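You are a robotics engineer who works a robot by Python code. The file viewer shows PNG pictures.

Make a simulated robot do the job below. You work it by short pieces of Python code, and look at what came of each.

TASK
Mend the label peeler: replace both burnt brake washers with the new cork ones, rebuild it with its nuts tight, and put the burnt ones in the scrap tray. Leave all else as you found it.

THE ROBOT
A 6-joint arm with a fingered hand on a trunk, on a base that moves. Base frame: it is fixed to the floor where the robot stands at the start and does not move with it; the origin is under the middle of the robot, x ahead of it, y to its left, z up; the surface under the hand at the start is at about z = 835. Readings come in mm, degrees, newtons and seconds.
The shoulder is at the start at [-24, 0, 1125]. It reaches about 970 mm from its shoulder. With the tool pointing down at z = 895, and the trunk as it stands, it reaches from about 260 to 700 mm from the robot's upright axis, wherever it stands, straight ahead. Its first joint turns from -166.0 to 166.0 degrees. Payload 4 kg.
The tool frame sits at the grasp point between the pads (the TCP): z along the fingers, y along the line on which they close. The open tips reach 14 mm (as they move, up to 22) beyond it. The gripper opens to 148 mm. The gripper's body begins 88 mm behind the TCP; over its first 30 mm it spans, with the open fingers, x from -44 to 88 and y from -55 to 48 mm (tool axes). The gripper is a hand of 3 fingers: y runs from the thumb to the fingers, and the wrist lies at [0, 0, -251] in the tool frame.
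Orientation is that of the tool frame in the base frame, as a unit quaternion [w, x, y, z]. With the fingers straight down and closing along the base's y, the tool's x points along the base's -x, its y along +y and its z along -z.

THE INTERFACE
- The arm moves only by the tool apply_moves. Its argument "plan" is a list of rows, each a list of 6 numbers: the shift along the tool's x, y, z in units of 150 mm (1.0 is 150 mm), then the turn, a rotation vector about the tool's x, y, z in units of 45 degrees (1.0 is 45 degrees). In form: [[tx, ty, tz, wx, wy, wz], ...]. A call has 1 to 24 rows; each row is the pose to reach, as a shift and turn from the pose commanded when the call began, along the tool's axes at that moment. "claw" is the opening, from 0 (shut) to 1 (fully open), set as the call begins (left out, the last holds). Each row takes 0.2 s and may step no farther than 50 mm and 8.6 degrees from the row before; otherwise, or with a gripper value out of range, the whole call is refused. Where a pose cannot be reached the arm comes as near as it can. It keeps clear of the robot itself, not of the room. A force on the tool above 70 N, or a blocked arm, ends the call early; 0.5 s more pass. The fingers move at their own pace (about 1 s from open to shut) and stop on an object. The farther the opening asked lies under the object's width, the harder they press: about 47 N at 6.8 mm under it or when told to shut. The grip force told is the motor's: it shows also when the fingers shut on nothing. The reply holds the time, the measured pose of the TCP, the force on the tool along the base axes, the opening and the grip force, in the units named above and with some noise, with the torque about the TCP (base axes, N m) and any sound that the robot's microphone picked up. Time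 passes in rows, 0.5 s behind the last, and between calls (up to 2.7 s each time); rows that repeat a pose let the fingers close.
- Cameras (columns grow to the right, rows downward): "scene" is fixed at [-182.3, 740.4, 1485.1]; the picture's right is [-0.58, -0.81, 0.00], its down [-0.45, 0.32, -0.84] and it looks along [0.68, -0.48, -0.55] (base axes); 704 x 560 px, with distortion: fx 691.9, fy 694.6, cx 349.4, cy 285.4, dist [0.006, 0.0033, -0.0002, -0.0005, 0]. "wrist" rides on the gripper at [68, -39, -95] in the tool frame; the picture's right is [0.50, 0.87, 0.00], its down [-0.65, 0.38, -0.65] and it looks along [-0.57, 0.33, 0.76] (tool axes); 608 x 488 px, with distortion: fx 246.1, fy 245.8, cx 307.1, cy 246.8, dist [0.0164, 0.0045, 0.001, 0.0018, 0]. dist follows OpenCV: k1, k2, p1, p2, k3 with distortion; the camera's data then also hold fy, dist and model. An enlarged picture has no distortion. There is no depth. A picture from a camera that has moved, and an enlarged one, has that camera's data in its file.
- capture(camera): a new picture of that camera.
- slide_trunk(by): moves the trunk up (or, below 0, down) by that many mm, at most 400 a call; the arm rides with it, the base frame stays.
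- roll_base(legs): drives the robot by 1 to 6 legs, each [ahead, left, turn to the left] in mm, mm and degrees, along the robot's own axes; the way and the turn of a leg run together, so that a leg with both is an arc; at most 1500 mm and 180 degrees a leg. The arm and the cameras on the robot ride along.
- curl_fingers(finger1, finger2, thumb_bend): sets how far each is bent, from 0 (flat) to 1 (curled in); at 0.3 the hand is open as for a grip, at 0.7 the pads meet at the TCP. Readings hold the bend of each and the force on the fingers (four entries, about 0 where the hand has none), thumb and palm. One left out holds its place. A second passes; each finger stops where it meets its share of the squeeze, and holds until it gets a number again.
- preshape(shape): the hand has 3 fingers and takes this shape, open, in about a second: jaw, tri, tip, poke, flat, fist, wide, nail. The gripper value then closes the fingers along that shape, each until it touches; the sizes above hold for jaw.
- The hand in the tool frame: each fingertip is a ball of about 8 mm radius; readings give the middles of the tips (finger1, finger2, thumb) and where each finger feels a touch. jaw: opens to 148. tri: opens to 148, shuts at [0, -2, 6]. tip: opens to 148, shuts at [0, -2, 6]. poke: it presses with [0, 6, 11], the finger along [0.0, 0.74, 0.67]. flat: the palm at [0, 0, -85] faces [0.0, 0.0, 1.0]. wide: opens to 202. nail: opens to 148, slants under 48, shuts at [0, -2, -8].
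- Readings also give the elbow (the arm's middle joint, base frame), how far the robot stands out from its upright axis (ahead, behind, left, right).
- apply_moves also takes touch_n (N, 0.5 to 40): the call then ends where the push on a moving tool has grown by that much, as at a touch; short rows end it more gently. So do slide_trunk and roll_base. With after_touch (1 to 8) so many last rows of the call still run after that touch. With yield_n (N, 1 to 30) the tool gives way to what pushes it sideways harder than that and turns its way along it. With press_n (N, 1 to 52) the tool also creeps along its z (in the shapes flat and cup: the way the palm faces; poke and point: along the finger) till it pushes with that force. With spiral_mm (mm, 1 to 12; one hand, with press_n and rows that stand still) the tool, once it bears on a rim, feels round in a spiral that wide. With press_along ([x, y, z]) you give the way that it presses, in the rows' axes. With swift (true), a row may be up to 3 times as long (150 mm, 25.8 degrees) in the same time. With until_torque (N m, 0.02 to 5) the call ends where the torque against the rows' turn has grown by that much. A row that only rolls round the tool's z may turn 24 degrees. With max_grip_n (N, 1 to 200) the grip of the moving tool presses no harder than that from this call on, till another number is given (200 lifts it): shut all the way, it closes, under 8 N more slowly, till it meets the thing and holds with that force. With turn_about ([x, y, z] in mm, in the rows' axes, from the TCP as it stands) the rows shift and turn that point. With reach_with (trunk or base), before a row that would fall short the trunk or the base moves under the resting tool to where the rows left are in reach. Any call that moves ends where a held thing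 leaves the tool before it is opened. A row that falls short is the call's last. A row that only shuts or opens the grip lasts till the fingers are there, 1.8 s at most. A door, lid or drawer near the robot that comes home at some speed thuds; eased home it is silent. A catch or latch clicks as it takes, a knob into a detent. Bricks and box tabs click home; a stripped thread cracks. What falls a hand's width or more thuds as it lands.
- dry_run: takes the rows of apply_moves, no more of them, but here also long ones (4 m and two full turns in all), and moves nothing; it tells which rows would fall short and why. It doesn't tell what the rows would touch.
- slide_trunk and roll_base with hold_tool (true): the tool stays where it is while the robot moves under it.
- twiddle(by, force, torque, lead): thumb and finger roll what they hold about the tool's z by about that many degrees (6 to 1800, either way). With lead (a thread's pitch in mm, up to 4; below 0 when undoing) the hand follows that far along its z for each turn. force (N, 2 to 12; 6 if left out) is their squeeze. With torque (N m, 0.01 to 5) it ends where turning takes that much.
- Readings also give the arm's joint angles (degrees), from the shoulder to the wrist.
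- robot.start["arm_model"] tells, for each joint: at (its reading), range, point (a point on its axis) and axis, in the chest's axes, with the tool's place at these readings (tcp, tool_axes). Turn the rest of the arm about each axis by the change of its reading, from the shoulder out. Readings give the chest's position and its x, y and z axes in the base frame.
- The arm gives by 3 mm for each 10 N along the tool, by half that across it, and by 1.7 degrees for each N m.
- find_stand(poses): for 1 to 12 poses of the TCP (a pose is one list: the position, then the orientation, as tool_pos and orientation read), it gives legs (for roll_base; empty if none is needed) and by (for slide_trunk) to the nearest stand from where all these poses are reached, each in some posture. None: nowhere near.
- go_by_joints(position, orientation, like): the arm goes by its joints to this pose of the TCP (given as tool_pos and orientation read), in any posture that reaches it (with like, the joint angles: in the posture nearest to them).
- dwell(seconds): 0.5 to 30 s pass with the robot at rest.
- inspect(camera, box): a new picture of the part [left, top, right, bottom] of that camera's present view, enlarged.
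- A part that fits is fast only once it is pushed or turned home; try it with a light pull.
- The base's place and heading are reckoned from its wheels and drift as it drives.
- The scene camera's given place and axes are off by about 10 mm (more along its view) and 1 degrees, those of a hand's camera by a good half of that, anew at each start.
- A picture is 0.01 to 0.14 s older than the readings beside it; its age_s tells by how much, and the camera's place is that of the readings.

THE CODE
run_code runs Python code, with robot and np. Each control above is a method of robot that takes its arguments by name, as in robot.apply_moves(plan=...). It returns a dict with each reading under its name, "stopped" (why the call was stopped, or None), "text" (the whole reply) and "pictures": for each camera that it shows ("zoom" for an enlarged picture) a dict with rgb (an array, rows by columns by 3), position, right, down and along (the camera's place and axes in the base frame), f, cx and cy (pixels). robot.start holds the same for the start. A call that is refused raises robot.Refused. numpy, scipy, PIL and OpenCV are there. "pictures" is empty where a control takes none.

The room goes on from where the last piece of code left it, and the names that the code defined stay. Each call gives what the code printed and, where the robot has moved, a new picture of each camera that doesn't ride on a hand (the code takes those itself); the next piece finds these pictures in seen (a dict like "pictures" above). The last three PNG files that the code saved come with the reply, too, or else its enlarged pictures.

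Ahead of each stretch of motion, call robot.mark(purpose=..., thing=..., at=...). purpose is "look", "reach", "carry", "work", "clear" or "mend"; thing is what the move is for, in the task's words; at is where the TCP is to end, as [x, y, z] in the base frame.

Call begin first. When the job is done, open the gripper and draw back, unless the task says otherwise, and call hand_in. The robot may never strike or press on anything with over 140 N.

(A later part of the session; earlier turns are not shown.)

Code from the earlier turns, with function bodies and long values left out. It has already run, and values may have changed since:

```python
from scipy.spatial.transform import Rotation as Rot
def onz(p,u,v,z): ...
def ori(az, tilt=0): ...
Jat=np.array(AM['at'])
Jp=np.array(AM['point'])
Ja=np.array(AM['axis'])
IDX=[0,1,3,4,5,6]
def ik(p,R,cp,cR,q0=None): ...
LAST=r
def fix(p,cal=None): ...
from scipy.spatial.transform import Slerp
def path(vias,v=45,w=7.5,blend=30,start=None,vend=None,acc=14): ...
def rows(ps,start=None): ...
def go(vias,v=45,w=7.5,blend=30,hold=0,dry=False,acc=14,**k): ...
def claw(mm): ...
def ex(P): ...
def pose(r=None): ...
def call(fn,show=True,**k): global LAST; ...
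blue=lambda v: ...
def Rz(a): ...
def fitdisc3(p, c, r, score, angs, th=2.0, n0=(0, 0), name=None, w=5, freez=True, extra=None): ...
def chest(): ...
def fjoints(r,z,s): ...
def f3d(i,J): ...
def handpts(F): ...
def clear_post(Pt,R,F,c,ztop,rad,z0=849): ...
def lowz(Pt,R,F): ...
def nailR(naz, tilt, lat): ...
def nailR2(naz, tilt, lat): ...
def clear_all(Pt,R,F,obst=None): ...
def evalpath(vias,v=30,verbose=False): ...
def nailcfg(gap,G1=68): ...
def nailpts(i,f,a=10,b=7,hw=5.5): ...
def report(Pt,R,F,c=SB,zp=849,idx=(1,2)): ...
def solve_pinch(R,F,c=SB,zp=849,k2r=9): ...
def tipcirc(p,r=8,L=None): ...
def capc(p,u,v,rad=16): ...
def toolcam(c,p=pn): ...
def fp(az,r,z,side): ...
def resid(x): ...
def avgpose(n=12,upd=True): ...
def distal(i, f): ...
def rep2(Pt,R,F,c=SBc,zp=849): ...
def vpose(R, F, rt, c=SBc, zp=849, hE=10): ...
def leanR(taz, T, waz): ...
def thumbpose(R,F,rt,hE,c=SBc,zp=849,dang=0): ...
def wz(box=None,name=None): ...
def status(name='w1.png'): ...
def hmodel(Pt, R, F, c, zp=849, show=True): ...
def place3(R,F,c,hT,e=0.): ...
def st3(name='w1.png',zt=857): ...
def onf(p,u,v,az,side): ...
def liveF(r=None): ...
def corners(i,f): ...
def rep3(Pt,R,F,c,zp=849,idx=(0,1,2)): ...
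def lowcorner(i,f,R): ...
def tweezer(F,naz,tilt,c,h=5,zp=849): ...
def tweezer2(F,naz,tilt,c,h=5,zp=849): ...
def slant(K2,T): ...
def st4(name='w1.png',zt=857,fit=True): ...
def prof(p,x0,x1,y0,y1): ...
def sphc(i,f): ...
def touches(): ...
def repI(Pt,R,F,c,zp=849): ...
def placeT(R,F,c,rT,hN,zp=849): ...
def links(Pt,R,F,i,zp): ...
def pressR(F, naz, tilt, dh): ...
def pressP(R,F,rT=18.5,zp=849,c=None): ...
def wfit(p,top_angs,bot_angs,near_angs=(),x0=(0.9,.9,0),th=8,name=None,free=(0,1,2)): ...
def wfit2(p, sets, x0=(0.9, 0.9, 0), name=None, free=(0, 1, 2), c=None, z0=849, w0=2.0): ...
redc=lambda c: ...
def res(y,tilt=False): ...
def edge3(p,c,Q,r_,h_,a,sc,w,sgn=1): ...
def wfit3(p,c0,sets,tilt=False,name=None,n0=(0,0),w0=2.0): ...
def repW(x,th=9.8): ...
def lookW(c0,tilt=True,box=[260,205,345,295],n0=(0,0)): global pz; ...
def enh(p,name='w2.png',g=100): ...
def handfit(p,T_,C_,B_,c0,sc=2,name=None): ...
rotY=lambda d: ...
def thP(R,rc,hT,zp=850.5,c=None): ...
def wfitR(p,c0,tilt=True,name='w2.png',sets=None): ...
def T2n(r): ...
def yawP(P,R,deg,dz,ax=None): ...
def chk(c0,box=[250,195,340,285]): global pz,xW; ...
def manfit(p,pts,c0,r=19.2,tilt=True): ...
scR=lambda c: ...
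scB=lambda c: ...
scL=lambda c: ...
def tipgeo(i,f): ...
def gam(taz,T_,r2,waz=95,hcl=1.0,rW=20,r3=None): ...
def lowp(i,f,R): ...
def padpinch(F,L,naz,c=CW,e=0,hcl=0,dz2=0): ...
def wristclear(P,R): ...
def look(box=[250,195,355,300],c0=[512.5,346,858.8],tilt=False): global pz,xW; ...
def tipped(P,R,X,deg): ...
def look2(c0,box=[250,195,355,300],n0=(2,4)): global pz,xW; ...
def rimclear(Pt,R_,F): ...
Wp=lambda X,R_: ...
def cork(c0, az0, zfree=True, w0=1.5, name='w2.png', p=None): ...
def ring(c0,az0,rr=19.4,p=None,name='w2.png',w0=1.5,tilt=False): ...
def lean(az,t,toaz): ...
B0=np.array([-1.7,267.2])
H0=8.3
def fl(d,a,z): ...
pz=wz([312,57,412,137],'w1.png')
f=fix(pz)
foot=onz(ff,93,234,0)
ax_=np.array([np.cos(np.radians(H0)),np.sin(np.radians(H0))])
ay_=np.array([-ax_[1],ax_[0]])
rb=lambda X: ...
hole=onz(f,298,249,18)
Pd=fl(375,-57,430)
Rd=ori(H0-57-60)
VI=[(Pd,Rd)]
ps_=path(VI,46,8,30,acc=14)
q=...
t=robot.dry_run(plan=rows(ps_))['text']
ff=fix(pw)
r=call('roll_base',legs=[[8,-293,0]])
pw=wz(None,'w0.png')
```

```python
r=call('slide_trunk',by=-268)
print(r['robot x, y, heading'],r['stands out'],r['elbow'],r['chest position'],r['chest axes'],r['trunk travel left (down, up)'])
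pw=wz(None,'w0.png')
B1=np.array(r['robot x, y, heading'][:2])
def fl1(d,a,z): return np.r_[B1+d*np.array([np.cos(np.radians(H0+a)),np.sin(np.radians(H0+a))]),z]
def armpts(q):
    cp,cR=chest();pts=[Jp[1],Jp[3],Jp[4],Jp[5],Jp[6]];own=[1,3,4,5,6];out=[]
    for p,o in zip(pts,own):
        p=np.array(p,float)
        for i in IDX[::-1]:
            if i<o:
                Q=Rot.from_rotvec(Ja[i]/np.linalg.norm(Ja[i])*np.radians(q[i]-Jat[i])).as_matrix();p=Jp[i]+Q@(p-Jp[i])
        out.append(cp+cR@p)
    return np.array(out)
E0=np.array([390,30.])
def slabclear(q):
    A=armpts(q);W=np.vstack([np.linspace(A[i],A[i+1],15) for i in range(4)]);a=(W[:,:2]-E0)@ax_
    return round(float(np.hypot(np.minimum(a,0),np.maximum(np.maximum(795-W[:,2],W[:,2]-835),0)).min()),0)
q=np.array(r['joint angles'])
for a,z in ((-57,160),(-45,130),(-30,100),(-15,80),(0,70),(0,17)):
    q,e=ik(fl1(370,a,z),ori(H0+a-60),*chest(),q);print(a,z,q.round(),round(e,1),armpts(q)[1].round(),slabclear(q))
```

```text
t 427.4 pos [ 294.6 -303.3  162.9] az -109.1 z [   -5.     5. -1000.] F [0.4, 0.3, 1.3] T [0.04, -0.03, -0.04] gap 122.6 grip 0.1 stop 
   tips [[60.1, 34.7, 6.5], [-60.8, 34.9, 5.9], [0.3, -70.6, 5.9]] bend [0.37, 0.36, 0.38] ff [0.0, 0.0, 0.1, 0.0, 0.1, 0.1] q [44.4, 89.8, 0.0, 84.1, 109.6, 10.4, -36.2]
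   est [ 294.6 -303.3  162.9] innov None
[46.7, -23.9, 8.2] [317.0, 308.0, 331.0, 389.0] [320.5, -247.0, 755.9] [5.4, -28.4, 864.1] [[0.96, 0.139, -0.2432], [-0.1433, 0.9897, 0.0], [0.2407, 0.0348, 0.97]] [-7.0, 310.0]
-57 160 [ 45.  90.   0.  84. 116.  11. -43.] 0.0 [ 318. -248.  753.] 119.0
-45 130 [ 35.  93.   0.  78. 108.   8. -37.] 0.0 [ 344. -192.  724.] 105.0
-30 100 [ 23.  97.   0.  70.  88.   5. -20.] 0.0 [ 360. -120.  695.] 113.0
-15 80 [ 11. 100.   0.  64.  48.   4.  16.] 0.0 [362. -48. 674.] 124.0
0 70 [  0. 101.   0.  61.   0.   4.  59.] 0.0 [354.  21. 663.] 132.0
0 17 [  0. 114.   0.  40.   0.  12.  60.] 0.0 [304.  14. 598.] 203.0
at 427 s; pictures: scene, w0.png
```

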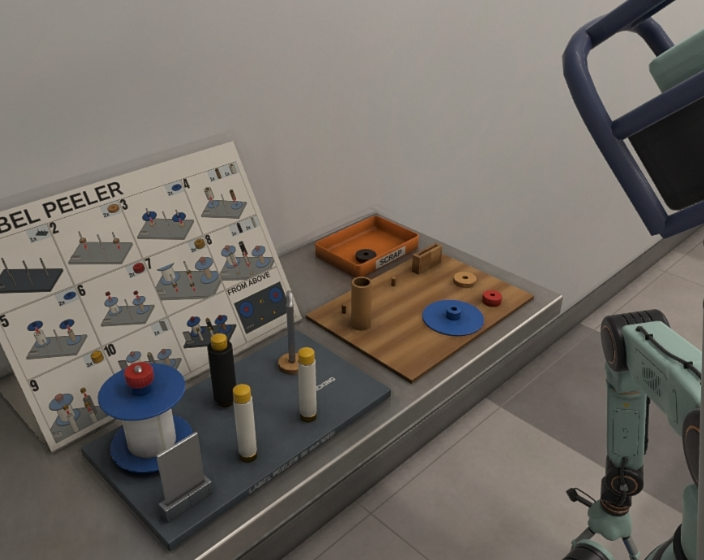

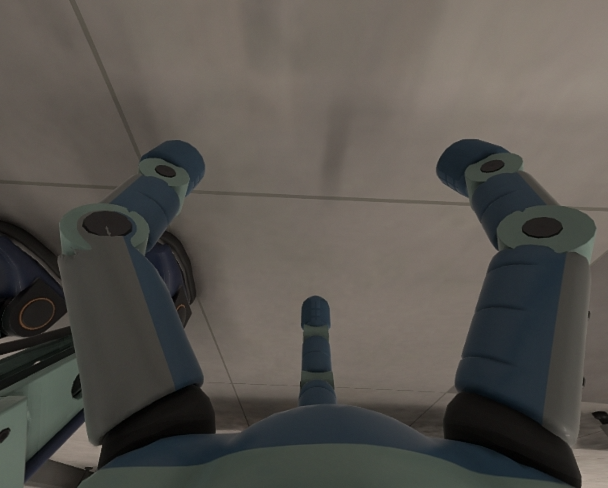

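```python
FL=np.array([413.5,32.]);RF=ori(H0-60)
VI=[(fl1(370,-38,112),ori(H0-38-60),60),(fl1(370,-18,82),ori(H0-18-60),60),(np.r_[FL,58],RF)]
ps_=path(VI,36,7,30,acc=10);print(len(ps_))
t=robot.dry_run(plan=rows(ps_))['text'];print(t)
if t.startswith('every'):
    r=go(VI,v=36,w=7,acc=10,hold=2)
    pw=wz(None,'w0.png')
    print(r['stands out'],r['elbow'],r['trunk travel left (down, up)'])
    pz=wz([180,90,450,306],'w1.png')
    fx=fitdisc3(pz,np.r_[FL,18],50,blue,np.arange(0,360,6),th=3,w=9,name='w2.png');print(fx)
```

```text
14
every row is in reach
fingertips at the last pose, as now bent (base frame): [[483.0, 41.0, 51.0], [388.0, -34.0, 52.0], [371.0, 86.0, 52.0]]
t 430.7 pos [414.2  32.2  57.9] az -51.6 z [    1.     3. -1000.] F [0.1, -0.4, -0.2] T [-0.01, -0.02, -0.01] gap 122.6 grip 0.1 stop 
   tips [[60.1, 34.7, 6.5], [-60.8, 34.9, 5.9], [0.3, -70.6, 5.9]] bend [0.37, 0.36, 0.38] ff [0.0, 0.1, 0.0, 0.1, 0.0, 0.1] q [-0.1, 103.3, 0.0, 57.6, 2.2, 4.9, 57.7]
   >> mean force: [0.89, 0.28, 0.03]
   est [413.78  32.08  57.96] innov [ 0.7  0.2 -0.1]
[455.0, 308.0, 331.0, 260.0] [345.2, 21.4, 648.4] [-7.0, 310.0]
(array([418.77,  28.09,  15.94,   1.14,  -0.4 ]), array([-0.01, -0.02,  1.  ]), 0.08, 60)
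at 431 s; pictures: scene, w0.png, w1.png, w2.png
```

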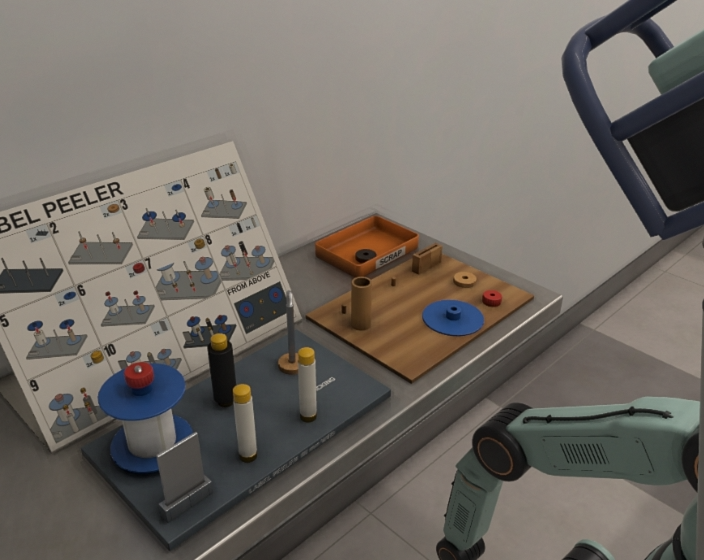

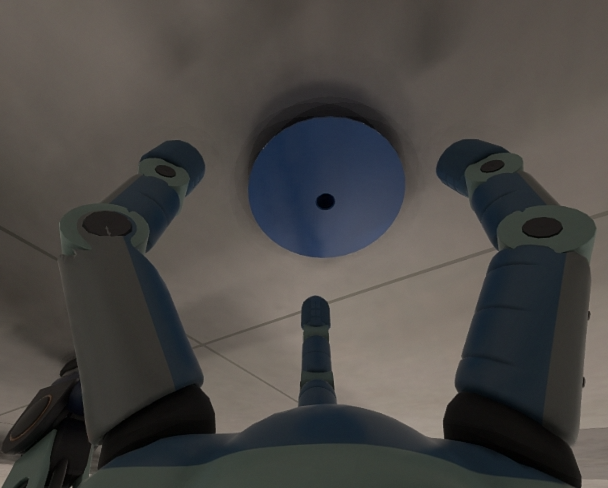

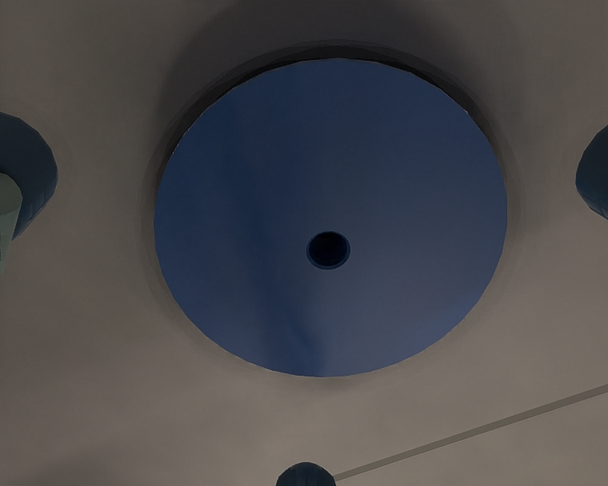

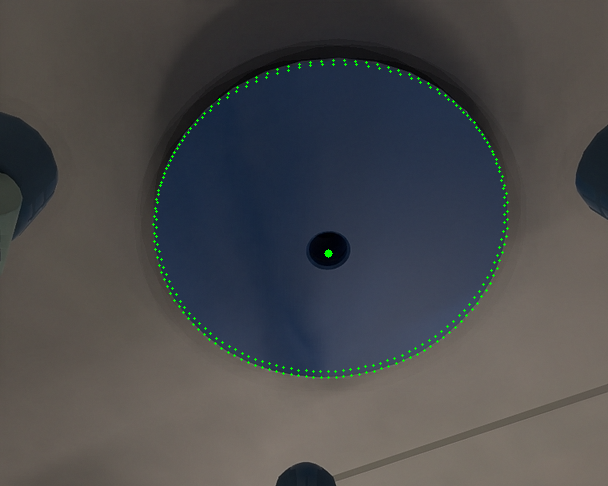

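```python
fx=fitdisc3(pz,np.r_[419,28,18],49.6,blue,np.arange(0,360,6),th=-.3,w=6);print(fx)
f=fix(pz);print([onz(f,328,250,z) for z in (16,18,20)])
xy=onz(f,328,250,fx[0][2]+.5)[:2];print(xy)
P,R=pose()
VI=[(np.r_[xy,42],RF,6),(np.r_[xy,17.5],RF)]
ps_=path(VI,6,7,30,acc=4)
t=robot.dry_run(plan=rows(ps_))['text'];print(len(ps_),t)
if t.startswith('every') and np.linalg.norm(xy-[419,28.5])<3:
    r=go(VI,v=6,acc=4,touch_n=3,claw=claw(114))
    touches()
    pz=wz([160,130,470,378],'w1.png')
    fx=fitdisc3(pz,np.r_[xy,18],49.6,blue,np.r_[np.arange(25,115,5),np.arange(150,230,5),np.arange(270,350,5)],th=-.3,w=4,name='w2.png');print(fx)
```

```text
(array([419.06,  29.24,  17.05,   0.41,  -0.19]), array([-0.  , -0.01,  1.  ]), 0.08, 60)
[array([419.05,  28.91,  16.  ]), array([419.35,  30.03,  18.  ]), array([419.65,  31.14,  20.  ])]
[419.28  29.78]
8 every row is in reach
fingertips at the last pose, as now bent (base frame): [[489.0, 39.0, 11.0], [394.0, -36.0, 12.0], [377.0, 84.0, 12.0]]
t 432.9 pos [419.7  29.9  19.1] az -51.6 z [   -1.     4. -1000.] F [0.0, 0.1, -0.8] T [-0.02, -0.02, 0.01] gap 112.2 grip 0.1 stop 
   tips [[55.7, 32.0, 6.2], [-55.7, 33.3, 6.0], [-0.7, -64.4, 6.2]] bend [0.39, 0.39, 0.4] ff [0.1, 0.0, 0.0, 0.0, 0.0, 0.1] q [0.2, 113.5, 0.0, 39.5, 1.3, 12.9, 58.3]
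   est [419.58  29.86  18.62] innov [0.42 0.12 1.6 ]
  tips (world) [array([396.57, -30.81,  12.52]), array([379.05,  79.94,  12.54])]
(array([419.7 ,  28.49,  17.47,   0.26,  -0.01]), array([-0., -0.,  1.]), 0.05, 50)
at 433 s; pictures: scene, w1.png, w2.png
```

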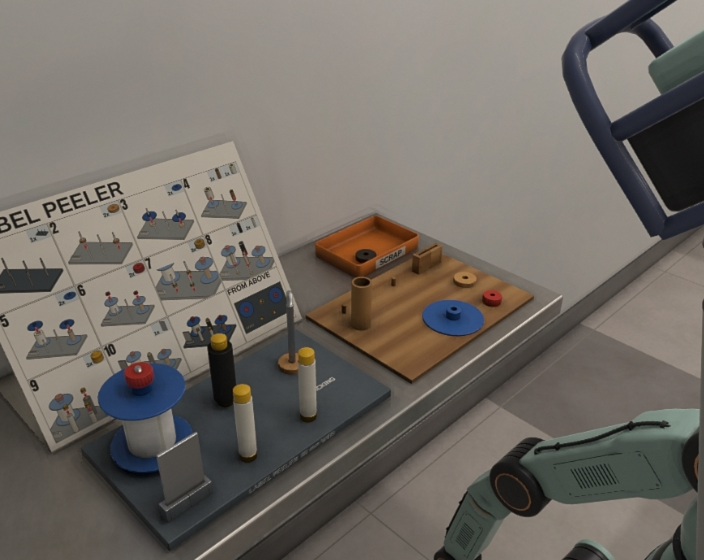

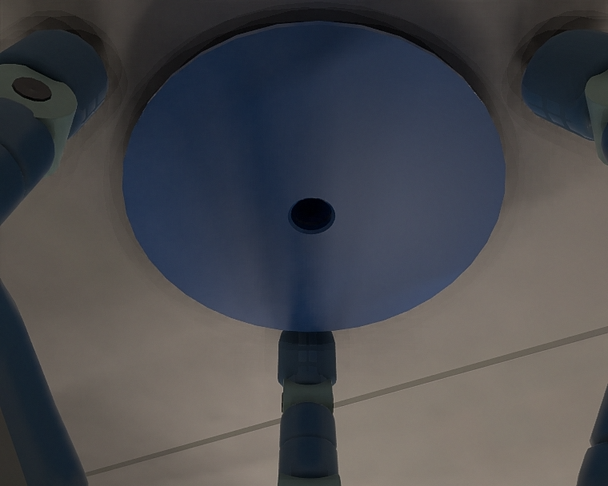

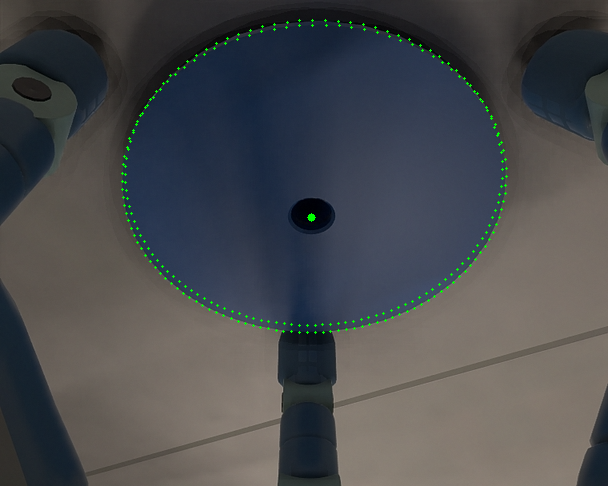

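```python
P,R=pose()
Pn=P+[0,-.6,-2]
r=call('apply_moves',plan=rows([(Pn,RF)]*6),claw=claw(80),max_grip_n=4)
touches()
pz=wz([160,130,470,378],'w1.png')
AF=np.r_[np.arange(25,115,5),np.arange(150,230,5),np.arange(270,350,5)]
fx=fitdisc3(pz,np.r_[xy,18],49.6,blue,AF,th=-.3,w=4);print(fx)
```

```text
t 434.3 pos [420.4  30.1  14.9] az -51.6 z [    3.    -3. -1000.] F [0.1, 0.2, -0.5] T [0.0, 0.03, 0.01] gap 81.0 grip 3.6 stop stopped in row 6: the held thing left the tool; the commanded pose is now the measured one
   tips [[40.8, 24.6, 6.1], [-41.4, 22.6, 5.7], [0.0, -50.1, 5.9]] bend [0.49, 0.49, 0.47] ff [0.0, 0.0, 0.0, 0.0, 0.1, 0.0] q [0.1, 114.2, 0.0, 38.1, -0.8, 13.5, 60.6]
   >> mean force: [0.16, -0.28, -0.25]
   est [420.4  30.1  14.9] innov None
  tips (world) [array([402.03, -13.35,   9.28]), array([389.28,  69.33,   8.78])]
(array([417.95,  30.81,  18.26, -19.32,  -9.03]), array([-0.15,  0.33,  0.93]), 0.06, 50)
at 434 s; pictures: scene, w1.png
```

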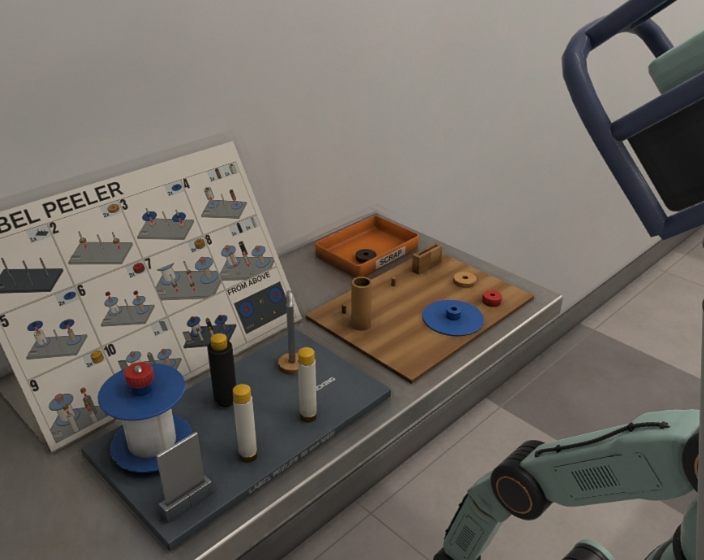

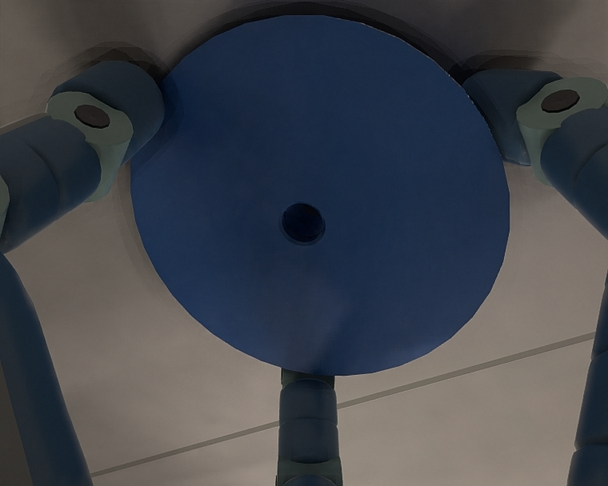

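```python
P,R=pose()
robot.mark(purpose='mend',thing='lower flange of the backing reel: turn it hub up',at=[float(v) for v in P+[0,0,2]])
r=call('apply_moves',plan=rows([(P+[0,0,1.8],RF)]))
r=call('curl_fingers',finger1=0.6,finger2=0.6,thumb_bend=0.585)
touches()
pw=wz(None,'w0.png')
```

```text
t 434.9 pos [419.   29.8  17.1] az -51.6 z [    3.    -3. -1000.] F [-0.2, -0.6, -0.3] T [-0.03, -0.02, -0.01] gap 79.5 grip 0.1 stop 
   tips [[40.8, 24.6, 6.1], [-40.3, 23.5, 6.3], [-0.3, -48.6, 6.2]] bend [0.49, 0.49, 0.48] ff [0.1, 0.0, 0.1, 0.0, 0.1, 0.0] q [0.1, 113.7, 0.0, 39.1, -0.8, 13.0, 60.6]
   est [419.42  29.89  16.98] innov [-1.4 -0.3  0.4]
t 436.1 pos [419.3  30.   17.6] az -51.6 z [    3.    -3. -1000.] F [0.0, -0.3, 0.2] T [0.01, 0.02, -0.02] gap 59.0 grip 1.6 stop 
   tips [[38.9, 21.6, 6.7], [-38.7, 22.6, 6.4], [0.6, -41.4, 6.2]] bend [0.5, 0.5, 0.53] ff [0.7, 0.7, 0.0, 0.0, 1.4, 0.0] q [0.1, 113.6, 0.0, 39.2, -0.5, 13.1, 60.3]
   >> mean force: [-0.2, 0.26, 0.58]
   >> touch: [[40.9, 21.5, -7.9], [-43.5, 25.0, -12.9], [-0.9, -38.5, 13.3]]
   est [419.37  29.93  17.23] innov [-0.12  0.11  0.62]
  touch 0 from tip (world) [ 1.47  1.35 14.6 ] at [464.76  38.51  25.22]
  touch 1 from tip (world) [-2.32 -4.82 19.31] at [400.78 -16.65  30.19]
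  touch 2 from tip (world) [ 0.64 -3.22 -7.09] at [394.79  59.52   3.8 ]
  tips (world) [array([403.09, -11.83,  10.89]), array([394.14,  62.74,  10.89])]
at 436 s; pictures: scene, w0.png
```

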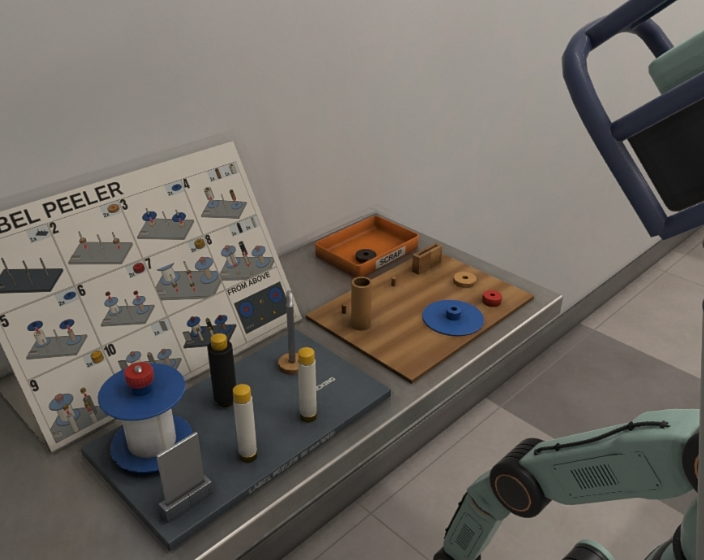

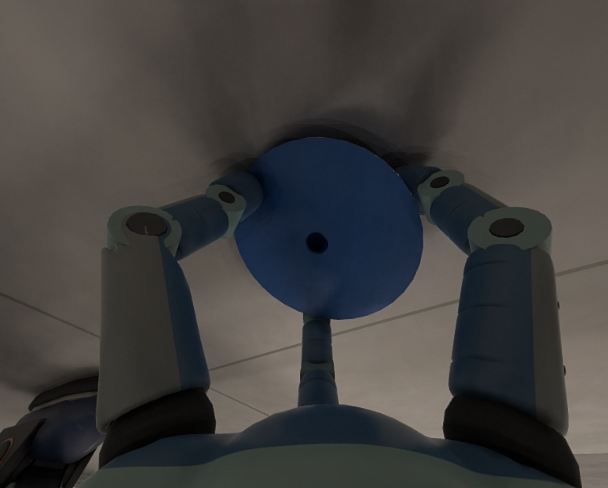

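```python
r=call('curl_fingers',finger1=0.53,finger2=0.53,thumb_bend=0.485)
touches()
pz=wz([160,110,470,358],'w1.png')
AF2=np.r_[np.arange(30,112,5),np.arange(155,232,5),np.arange(272,345,5)]
fx=fitdisc3(pz,np.r_[419,29,19],49.6,blue,AF2,th=-.3,w=8,n0=(-17,-14),name='w2.png');print(fx)
```

```text
t 437.2 pos [419.3  29.9  17.2] az -51.6 z [    3.    -3. -1000.] F [0.8, 0.6, -0.7] T [0.0, -0.02, 0.0] gap 63.1 grip 0.1 stop 
   tips [[35.1, 19.6, 6.4], [-34.4, 19.5, 6.1], [-1.1, -50.6, 5.9]] bend [0.53, 0.53, 0.47] ff [0.1, 0.2, 0.0, 0.1, 0.1, 0.0] q [0.1, 113.7, 0.0, 39.0, -0.8, 13.1, 60.5]
   >> mean force: [0.21, 0.3, 0.39]
   est [419.34  29.92  17.22] innov [-0.07 -0.03 -0.03]
  tips (world) [array([404.52,  -6.75,  11.18]), array([387.06,  68.87,  11.12])]
(array([416.6 ,  35.53,  19.86, -18.08, -14.03]), array([-0.24,  0.31,  0.92]), 0.07, 48)
at 437 s; pictures: scene, w1.png, w2.png
```

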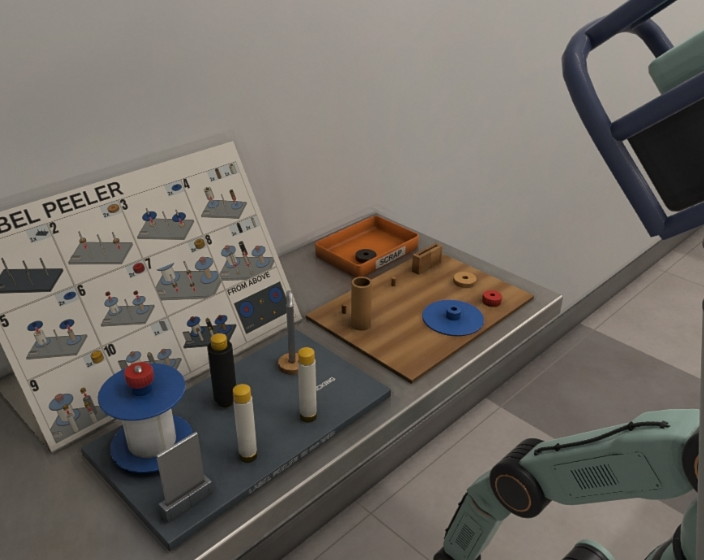

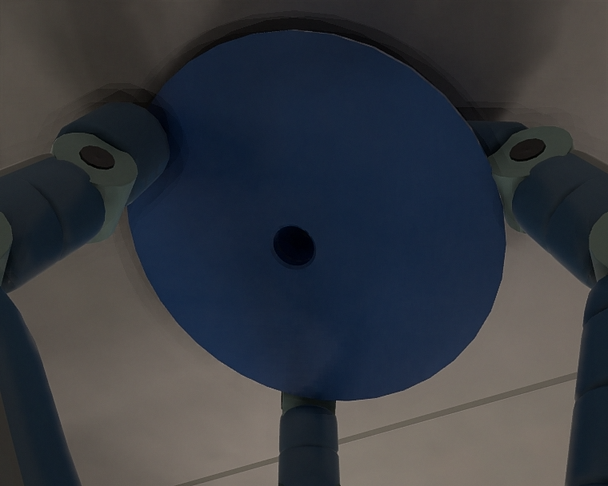

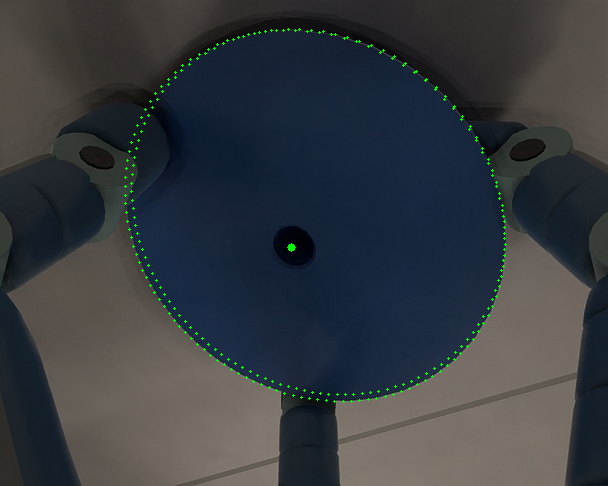

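```python
P,R=pose();uF=np.array([np.cos(np.radians(128.3)),np.sin(np.radians(128.3)),0]);PF0=P.copy();LF=np.array([388.7,71.6,0])
def arcP(th,k=1.08): 
    a,a0=np.radians(th),np.radians(23);return PF0+uF*77*(np.cos(a0)-np.cos(a))*k+[0,0,77*(np.sin(a)-np.sin(a0))]
ps=[(arcP(th),RF) for th in (25,29,34,40,46,52,57,60,60)]
t=robot.dry_run(plan=rows(ps))['text'];print(t)
if t.startswith('every'):
    r=call('apply_moves',plan=rows(ps));touches()
    pw=wz(None,'w0.png')
```

```text
every row is in reach
fingertips at the last pose, as now bent (base frame): [[438.0, 62.0, 48.0], [384.0, 20.0, 48.0], [368.0, 96.0, 48.0]]
t 439.1 pos [398.3  57.   54.1] az -51.6 z [   -4.     1. -1000.] F [0.2, -0.3, 0.7] T [0.02, -0.01, -0.02] gap 61.7 grip 0.0 stop 
   tips [[35.1, 19.6, 6.4], [-34.4, 19.5, 6.1], [0.1, -49.0, 6.0]] bend [0.53, 0.53, 0.48] ff [0.1, 0.0, 0.0, 0.1, 0.1, 0.0] q [-3.2, 103.7, 0.0, 58.5, -8.6, 4.0, 71.5]
   est [397.92  57.22  53.93] innov [ 0.63 -0.36  0.29]
  tips (world) [array([383.04,  20.58,  47.85]), array([367.57,  95.7 ,  48.01])]
at 439 s; pictures: scene, w0.png
```

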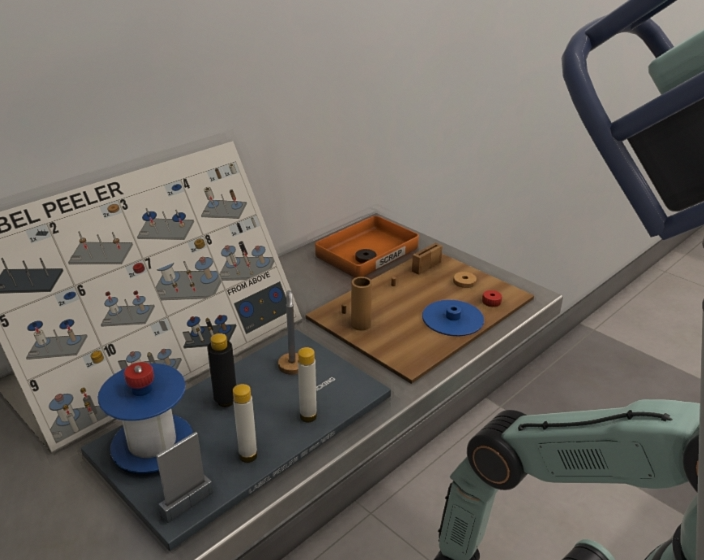

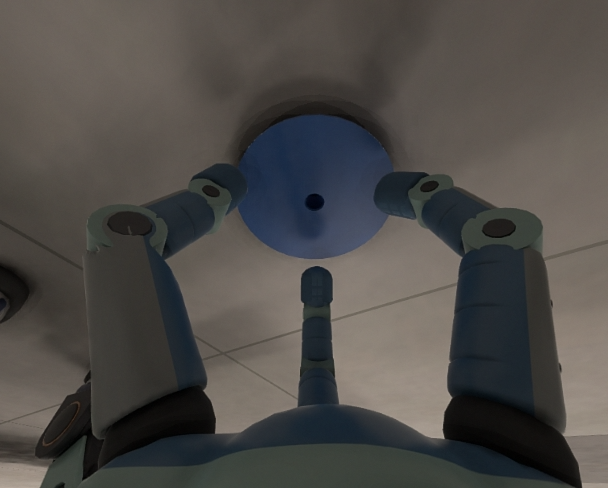

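```python
pz=wz([190,90,440,290],'w1.png');P,R=pose()
AF3=np.r_[np.arange(35,105,5),np.arange(160,225,5),np.arange(275,340,5)]
f=fix(pz);h0=onz(fix(pw),315,201,18);print(h0)
fx=fitdisc3(pz,np.r_[h0[:2],18],49.6,blue,AF3,th=-.3,w=5,name='w2.png');print(fx)
fx2=fitdisc3(pz,np.r_[h0[:2],18],49.6,blue,AF3,th=-.3,w=5,freez=False);print(fx2,P)
print(robot.dry_run(plan=rows([(np.r_[fx2[0][:2],15.3],RF)]))['text'])
```

```text
[397.82  59.65  18.  ]
(array([396.83,  58.44,  17.09,   0.45,  -0.01]), array([-0.  , -0.01,  1.  ]), 0.05, 38)
(array([396.91,  58.8 ,  17.98,   1.22,  -0.45]), array([-0.01, -0.02,  1.  ]), 0.09, 38) [397.92  57.22  53.93]
every row is in reach
fingertips at the last pose, as now bent (base frame): [[437.0, 64.0, 10.0], [383.0, 22.0, 10.0], [367.0, 97.0, 10.0]]
at 439 s; pictures: scene, w1.png, w2.png
```

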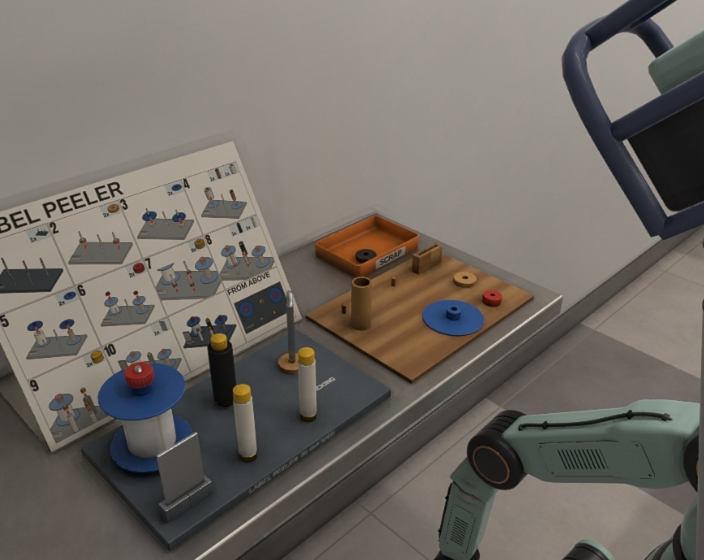

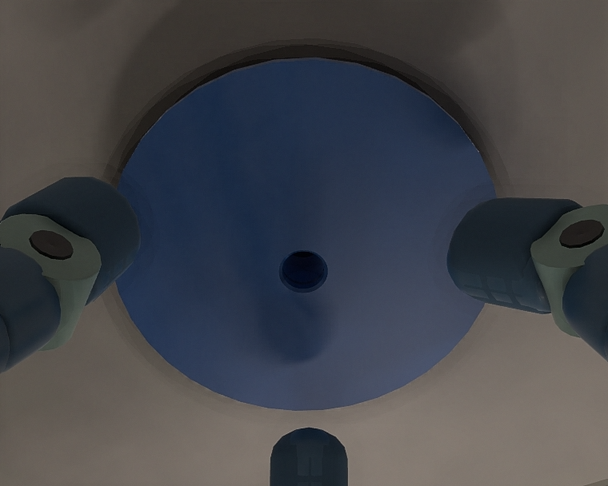

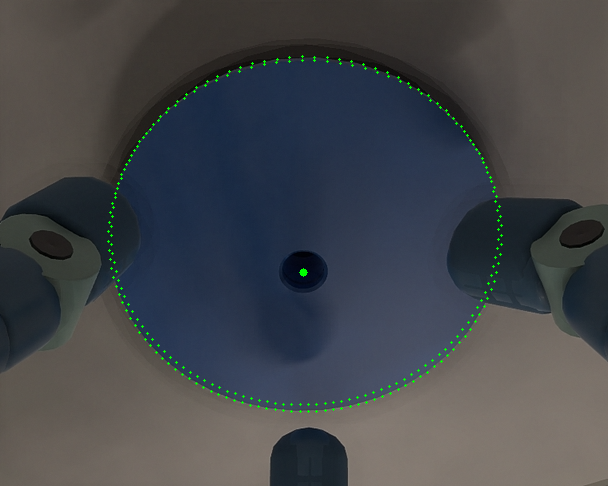

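```python
xy=np.array([397.0,58.9])
robot.mark(purpose='mend',thing='lower flange of the backing reel, on the floor',at=[397.0,58.9,15.6])
r=call('curl_fingers',finger1=0.42,finger2=0.42,thumb_bend=0.42,show=False)
r=go([(np.r_[xy,36],RF,6),(np.r_[xy,15.8],RF)],v=6,acc=4,touch_n=3,hold=1)
pz=wz([160,130,470,378])
fx=fitdisc3(pz,np.r_[xy,18],49.6,blue,AF,th=-.3,w=4,name='w2.png');print(fx,pose()[0])
```

```text
t 442.4 pos [398.5  59.3  16.4] az -51.6 z [   -4.     1. -1000.] F [0.0, 0.0, 0.1] T [0.01, 0.02, -0.01] gap 88.6 grip 0.1 stop 
   tips [[52.5, 30.4, 5.5], [-51.7, 28.9, 5.7], [0.1, -60.1, 6.3]] bend [0.42, 0.42, 0.43] ff [0.0, 0.1, 0.0, 0.1, 0.1, 0.1] q [-3.4, 112.6, 0.0, 43.5, -3.8, 10.0, 66.8]
   est [398.05  59.18  16.22] innov [1.5 0.4 0.6]
(array([397.96,  58.15,  16.32,   0.32,  -0.04]), array([-0.  , -0.01,  1.  ]), 0.05, 50) [398.05  59.18  16.22]
at 442 s; pictures: scene, w2.png
```

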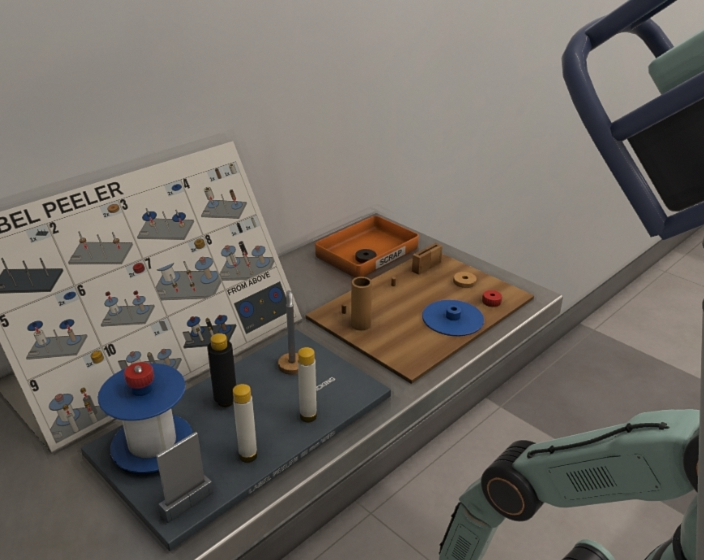

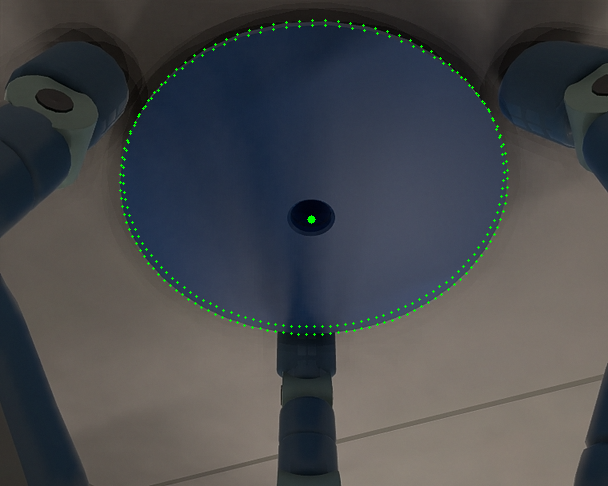

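```python
r=call('curl_fingers',finger1=0.462,finger2=0.462,thumb_bend=0.460)
pz=wz([160,130,470,378]);fx=fitdisc3(pz,np.r_[xy,17],49.6,blue,AF,th=-.3,w=4);print(fx)
if max(abs(fx[0][3:]))<3:
    r=call('curl_fingers',finger1=0.48,finger2=0.48,thumb_bend=0.478);touches()
    pz=wz([160,130,470,378]);fx=fitdisc3(pz,np.r_[xy,17],49.6,blue,AF,th=-.3,w=4,name='w2.png');print(fx)
```

```text
t 443.7 pos [398.3  59.3  16.3] az -52.1 z [   -5.     2. -1000.] F [-0.2, -0.5, -0.9] T [-0.02, 0.02, 0.01] gap 73.8 grip 1.3 stop 
   tips [[45.6, 27.0, 6.0], [-45.3, 26.9, 6.2], [-0.3, -49.8, 5.5]] bend [0.46, 0.45, 0.47] ff [0.7, 0.7, 0.1, 0.1, 1.1, 0.0] q [-3.4, 112.6, 0.0, 43.6, -3.7, 10.0, 67.3]
   >> mean force: [0.13, 0.01, 0.02]
   >> touch: [[44.6, 24.2, -6.6], [-43.1, 25.4, -2.6], [-1.1, -43.9, 1.2]]
   est [398.15  59.23  16.25] innov [0.25 0.12 0.08]
(array([400.56,  57.77,  18.12,  -1.26,  -1.19]), array([-0.02,  0.02,  1.  ]), 0.04, 50)
t 444.6 pos [398.3  59.3  16.4] az -52.1 z [   -5.     2. -1000.] F [0.2, -0.4, -0.3] T [-0.03, 0.0, 0.01] gap 70.3 grip 0.3 stop 
   tips [[41.3, 23.8, 6.3], [-42.0, 23.0, 6.0], [0.7, -50.8, 5.6]] bend [0.48, 0.48, 0.47] ff [0.1, 0.5, 0.0, 0.0, 0.3, 0.0] q [-3.4, 112.6, 0.0, 43.6, -3.7, 10.0, 67.3]
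   >> mean force: [0.08, 0.04, -0.1]
   >> touch: [-, [-41.7, 22.5, -6.3], [-1.2, -44.5, 1.0]]
   est [398.21  59.26  16.31] innov [0.15 0.07 0.15]
  touch 1 from tip (world) [-0.02  0.55 12.3 ] at [379.25  15.83  22.61]
  touch 2 from tip (world) [ 2.4  -6.14  4.58] at [369.84  93.57  15.5 ]
  tips (world) [array([379.27,  15.28,  10.31]), array([367.44,  99.71,  10.92])]
(array([402.01,  58.9 ,  23.88,  -4.63,  -8.52]), array([-0.15,  0.08,  0.99]), 0.04, 50)
at 445 s; pictures: scene, w2.png
```

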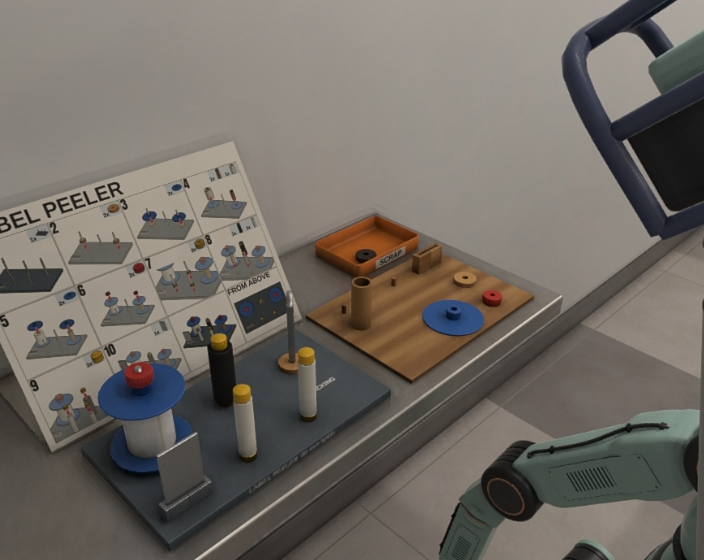

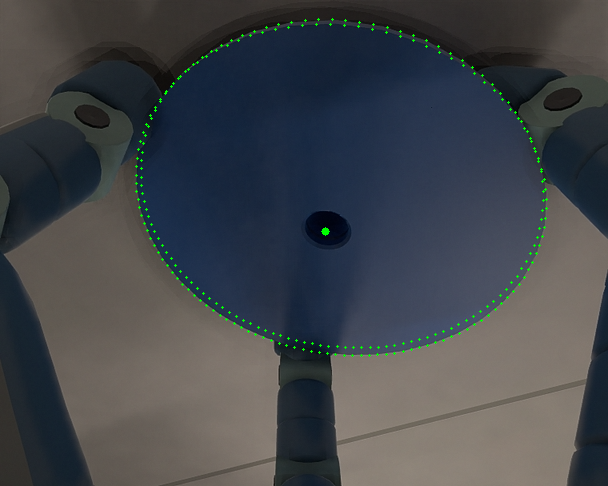

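```python
r=call('curl_fingers',thumb_bend=0.515);touches()
pz=wz([160,130,470,378]);fx=fitdisc3(pz,fx[0][:3],49.6,blue,AF,th=-.3,w=7,n0=tuple(fx[0][3:]),name='w2.png');print(fx)
```

```text
t 445.6 pos [398.3  59.3  16.3] az -52.1 z [   -5.     2. -1000.] F [-0.7, -0.1, 0.6] T [0.03, -0.01, -0.03] gap 63.5 grip 1.7 stop 
   tips [[43.1, 24.8, 4.9], [-42.5, 24.8, 6.1], [-0.2, -40.9, 5.0]] bend [0.48, 0.48, 0.52] ff [1.0, 0.6, 0.1, 0.0, 1.3, 0.1] q [-3.4, 112.6, 0.0, 43.6, -3.7, 10.0, 67.3]
   >> mean force: [-0.09, -0.11, -0.03]
   >> touch: [[46.8, 26.8, -15.1], -, [0.4, -35.1, 1.3]]
   est [398.25  59.27  16.31] innov [ 0.09  0.04 -0.01]
  touch 0 from tip (world) [ 4.24  0.66 19.98] at [451.7   66.91  31.17]
  touch 2 from tip (world) [ 4.06 -4.21  3.67] at [376.96  87.19  15.17]
  tips (world) [array([379.98,  13.59,  10.19]), array([372.9,  91.4,  11.5])]
(array([405.98,  52.35,  27.61,  -9.51,  -8.78]), array([-0.15,  0.16,  0.97]), 0.04, 50)
at 446 s; pictures: scene, w2.png
```

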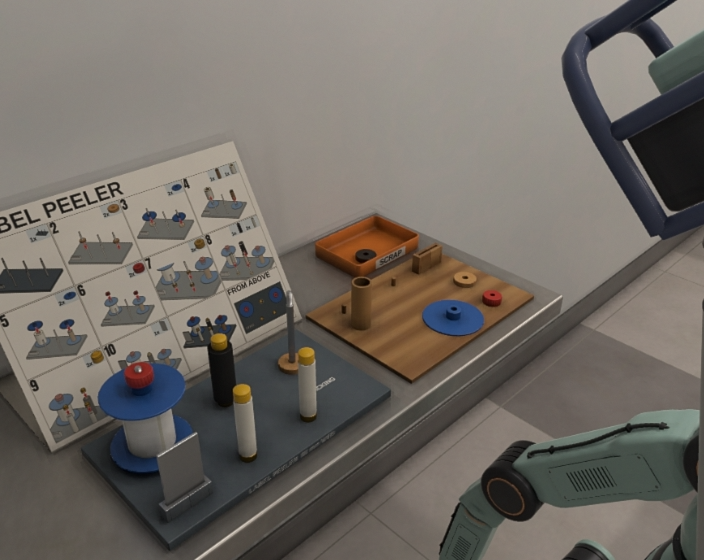

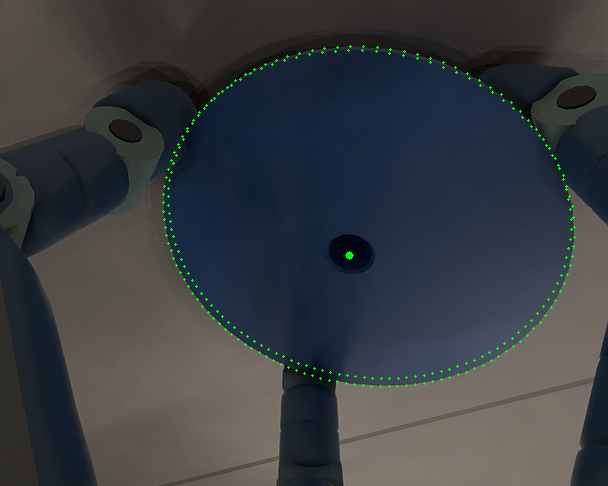

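```python
r=call('curl_fingers',finger1=0.50,finger2=0.50,thumb_bend=0.54);touches()
pz=wz([160,130,480,386]);fx=fitdisc3(pz,fx[0][:3],49.6,blue,AF,th=-.3,w=7,n0=tuple(fx[0][3:]),name='w2.png');print(fx)
```

```text
t 446.5 pos [398.3  59.3  16.3] az -52.1 z [   -5.     2. -1000.] F [0.0, 0.6, 0.3] T [-0.01, 0.03, 0.06] gap 62.7 grip 3.6 stop 
   tips [[43.5, 25.8, 6.6], [-41.0, 24.7, 6.0], [0.2, -39.4, 6.1]] bend [0.47, 0.48, 0.54] ff [2.3, 2.0, 0.1, 0.0, 3.2, 0.1] q [-3.4, 112.6, 0.0, 43.6, -3.7, 10.0, 67.3]
   >> mean force: [-0.05, 0.32, 0.24]
   >> touch: [[46.2, 28.3, -15.3], [-47.4, 25.9, -13.9], [-0.2, -35.3, 2.3]]
   est [398.27  59.28  16.3 ] innov [ 0.05  0.03 -0.01]
  touch 0 from tip (world) [ 3.77 -0.36 21.88] at [452.18  65.34  31.35]
  touch 1 from tip (world) [-4.21 -4.93 19.91] at [376.88   9.68  30.19]
  touch 2 from tip (world) [ 2.22 -3.49  3.78] at [376.39  87.    14.18]
  tips (world) [array([381.1 ,  14.61,  10.28]), array([374.17,  90.49,  10.4 ])]
(array([406.35,  51.56,  27.54, -12.03,  -9.72]), array([-0.17,  0.21,  0.96]), 0.03, 50)
at 447 s; pictures: scene, w2.png
```

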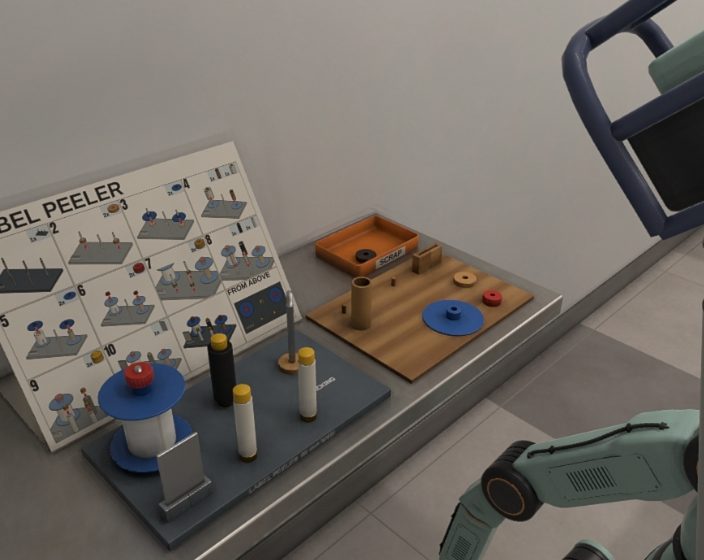

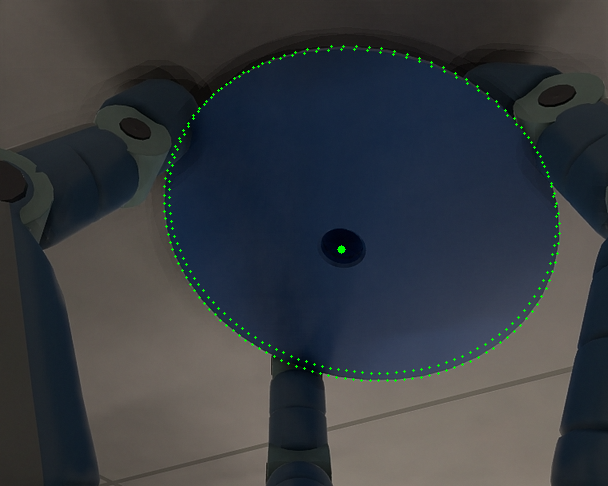

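```python
P,R=pose();FT=R.T@(fx[0][:3]-P);NT=R.T@fx[1];print(FT,NT)
def levelR(R0,nt):
    n=R0@nt;v=np.cross(n,[0,0,1.]);return Rot.from_rotvec(v/np.linalg.norm(v)*np.arccos(n[2])).as_matrix()@R0
RLv=levelR(R,NT);sl_=Slerp([0,1],Rot.from_matrix(np.array([R,RLv])))
VI=[(P+[0,0,45],sl_(.3).as_matrix(),30,14),(fl1(350,-18,105),Rz(-8)@RLv,60),(fl1(345,-40,135),Rz(-16)@RLv,60),(fl1(340,-58,165),Rz(-24)@RLv)]
ps_=path(VI,28,6,30,acc=6);print(len(ps_))
q=np.array(LAST['joint angles'])
for p_,R_ in ps_:
    q,e=ik(p_,R_,*chest(),q);print(p_.round(),q.round(),round(e,1),slabclear(q))
print(robot.dry_run(plan=rows(ps_))['text'])
```

```text
[  1.6   11.01 -11.29] [-0.01 -0.27 -0.96]
21
[398.  59.  23.] [ -3. 111.   0.  46.   0.   9.  63.] 0.0 190.0
[398.  59.  35.] [ -3. 108.   0.  50.   8.   9.  55.] 0.0 175.0
[398.  58.  48.] [ -2. 105.   0.  55.  19.   8.  43.] 0.0 159.0
[398.  51.  59.] [ -0. 103.   0.  58.  30.   9.  31.] 0.0 146.0
[397.  37.  68.] [  2. 101.   0.  61.  40.   9.  20.] 0.0 136.0
[396.  16.  75.] [  5. 100.   0.  62.  46.  11.  12.] 0.0 130.0
[395. -10.  82.] [ 9. 99.  0. 64. 49. 14.  6.] 0.0 125.0
[394. -35.  90.] [13. 99.  0. 64. 49. 17.  4.] 0.0 121.0
[391. -61.  98.] [16. 98.  0. 64. 48. 20.  3.] 0.0 119.0
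[386. -86. 105.] [20. 98.  0. 64. 47. 22.  2.] 0.0 118.0
[ 379. -111.  112.] [23. 97.  0. 66. 48. 22. -1.] 0.0 114.0
[ 370. -135.  118.] [26. 96.  0. 68. 50. 23. -4.] 0.0 112.0
[ 360. -159.  124.] [29. 95.  0. 69. 50. 23. -6.] 0.0 111.0
[ 348. -182.  130.] [33. 95.  0. 71. 51. 23. -8.] 0.0 112.0
[ 335. -204.  136.] [ 36.  94.   0.  72.  52.  23. -11.] 0.0 114.0
[ 320. -225.  143.] [ 39.  94.   0.  74.  53.  23. -13.] 0.0 119.0
[ 303. -245.  150.] [ 42.  93.   0.  75.  54.  23. -16.] 0.0 125.0
[ 289. -260.  156.] [ 45.  93.   0.  77.  55.  23. -18.] 0.0 133.0
[ 278. -272.  161.] [ 47.  92.   0.  77.  55.  23. -19.] 0.0 139.0
[ 270. -279.  163.] [ 49.  92.   0.  78.  55.  24. -20.] 0.0 144.0
[ 267. -283.  165.] [ 50.  92.   0.  78.  55.  24. -20.] 0.0 147.0
every row is in reach
fingertips at the last pose, as now bent (base frame): [[313.0, -296.0, 152.0], [230.0, -315.0, 152.0], [256.0, -245.0, 168.0]]
at 447 s; pictures: scene
```

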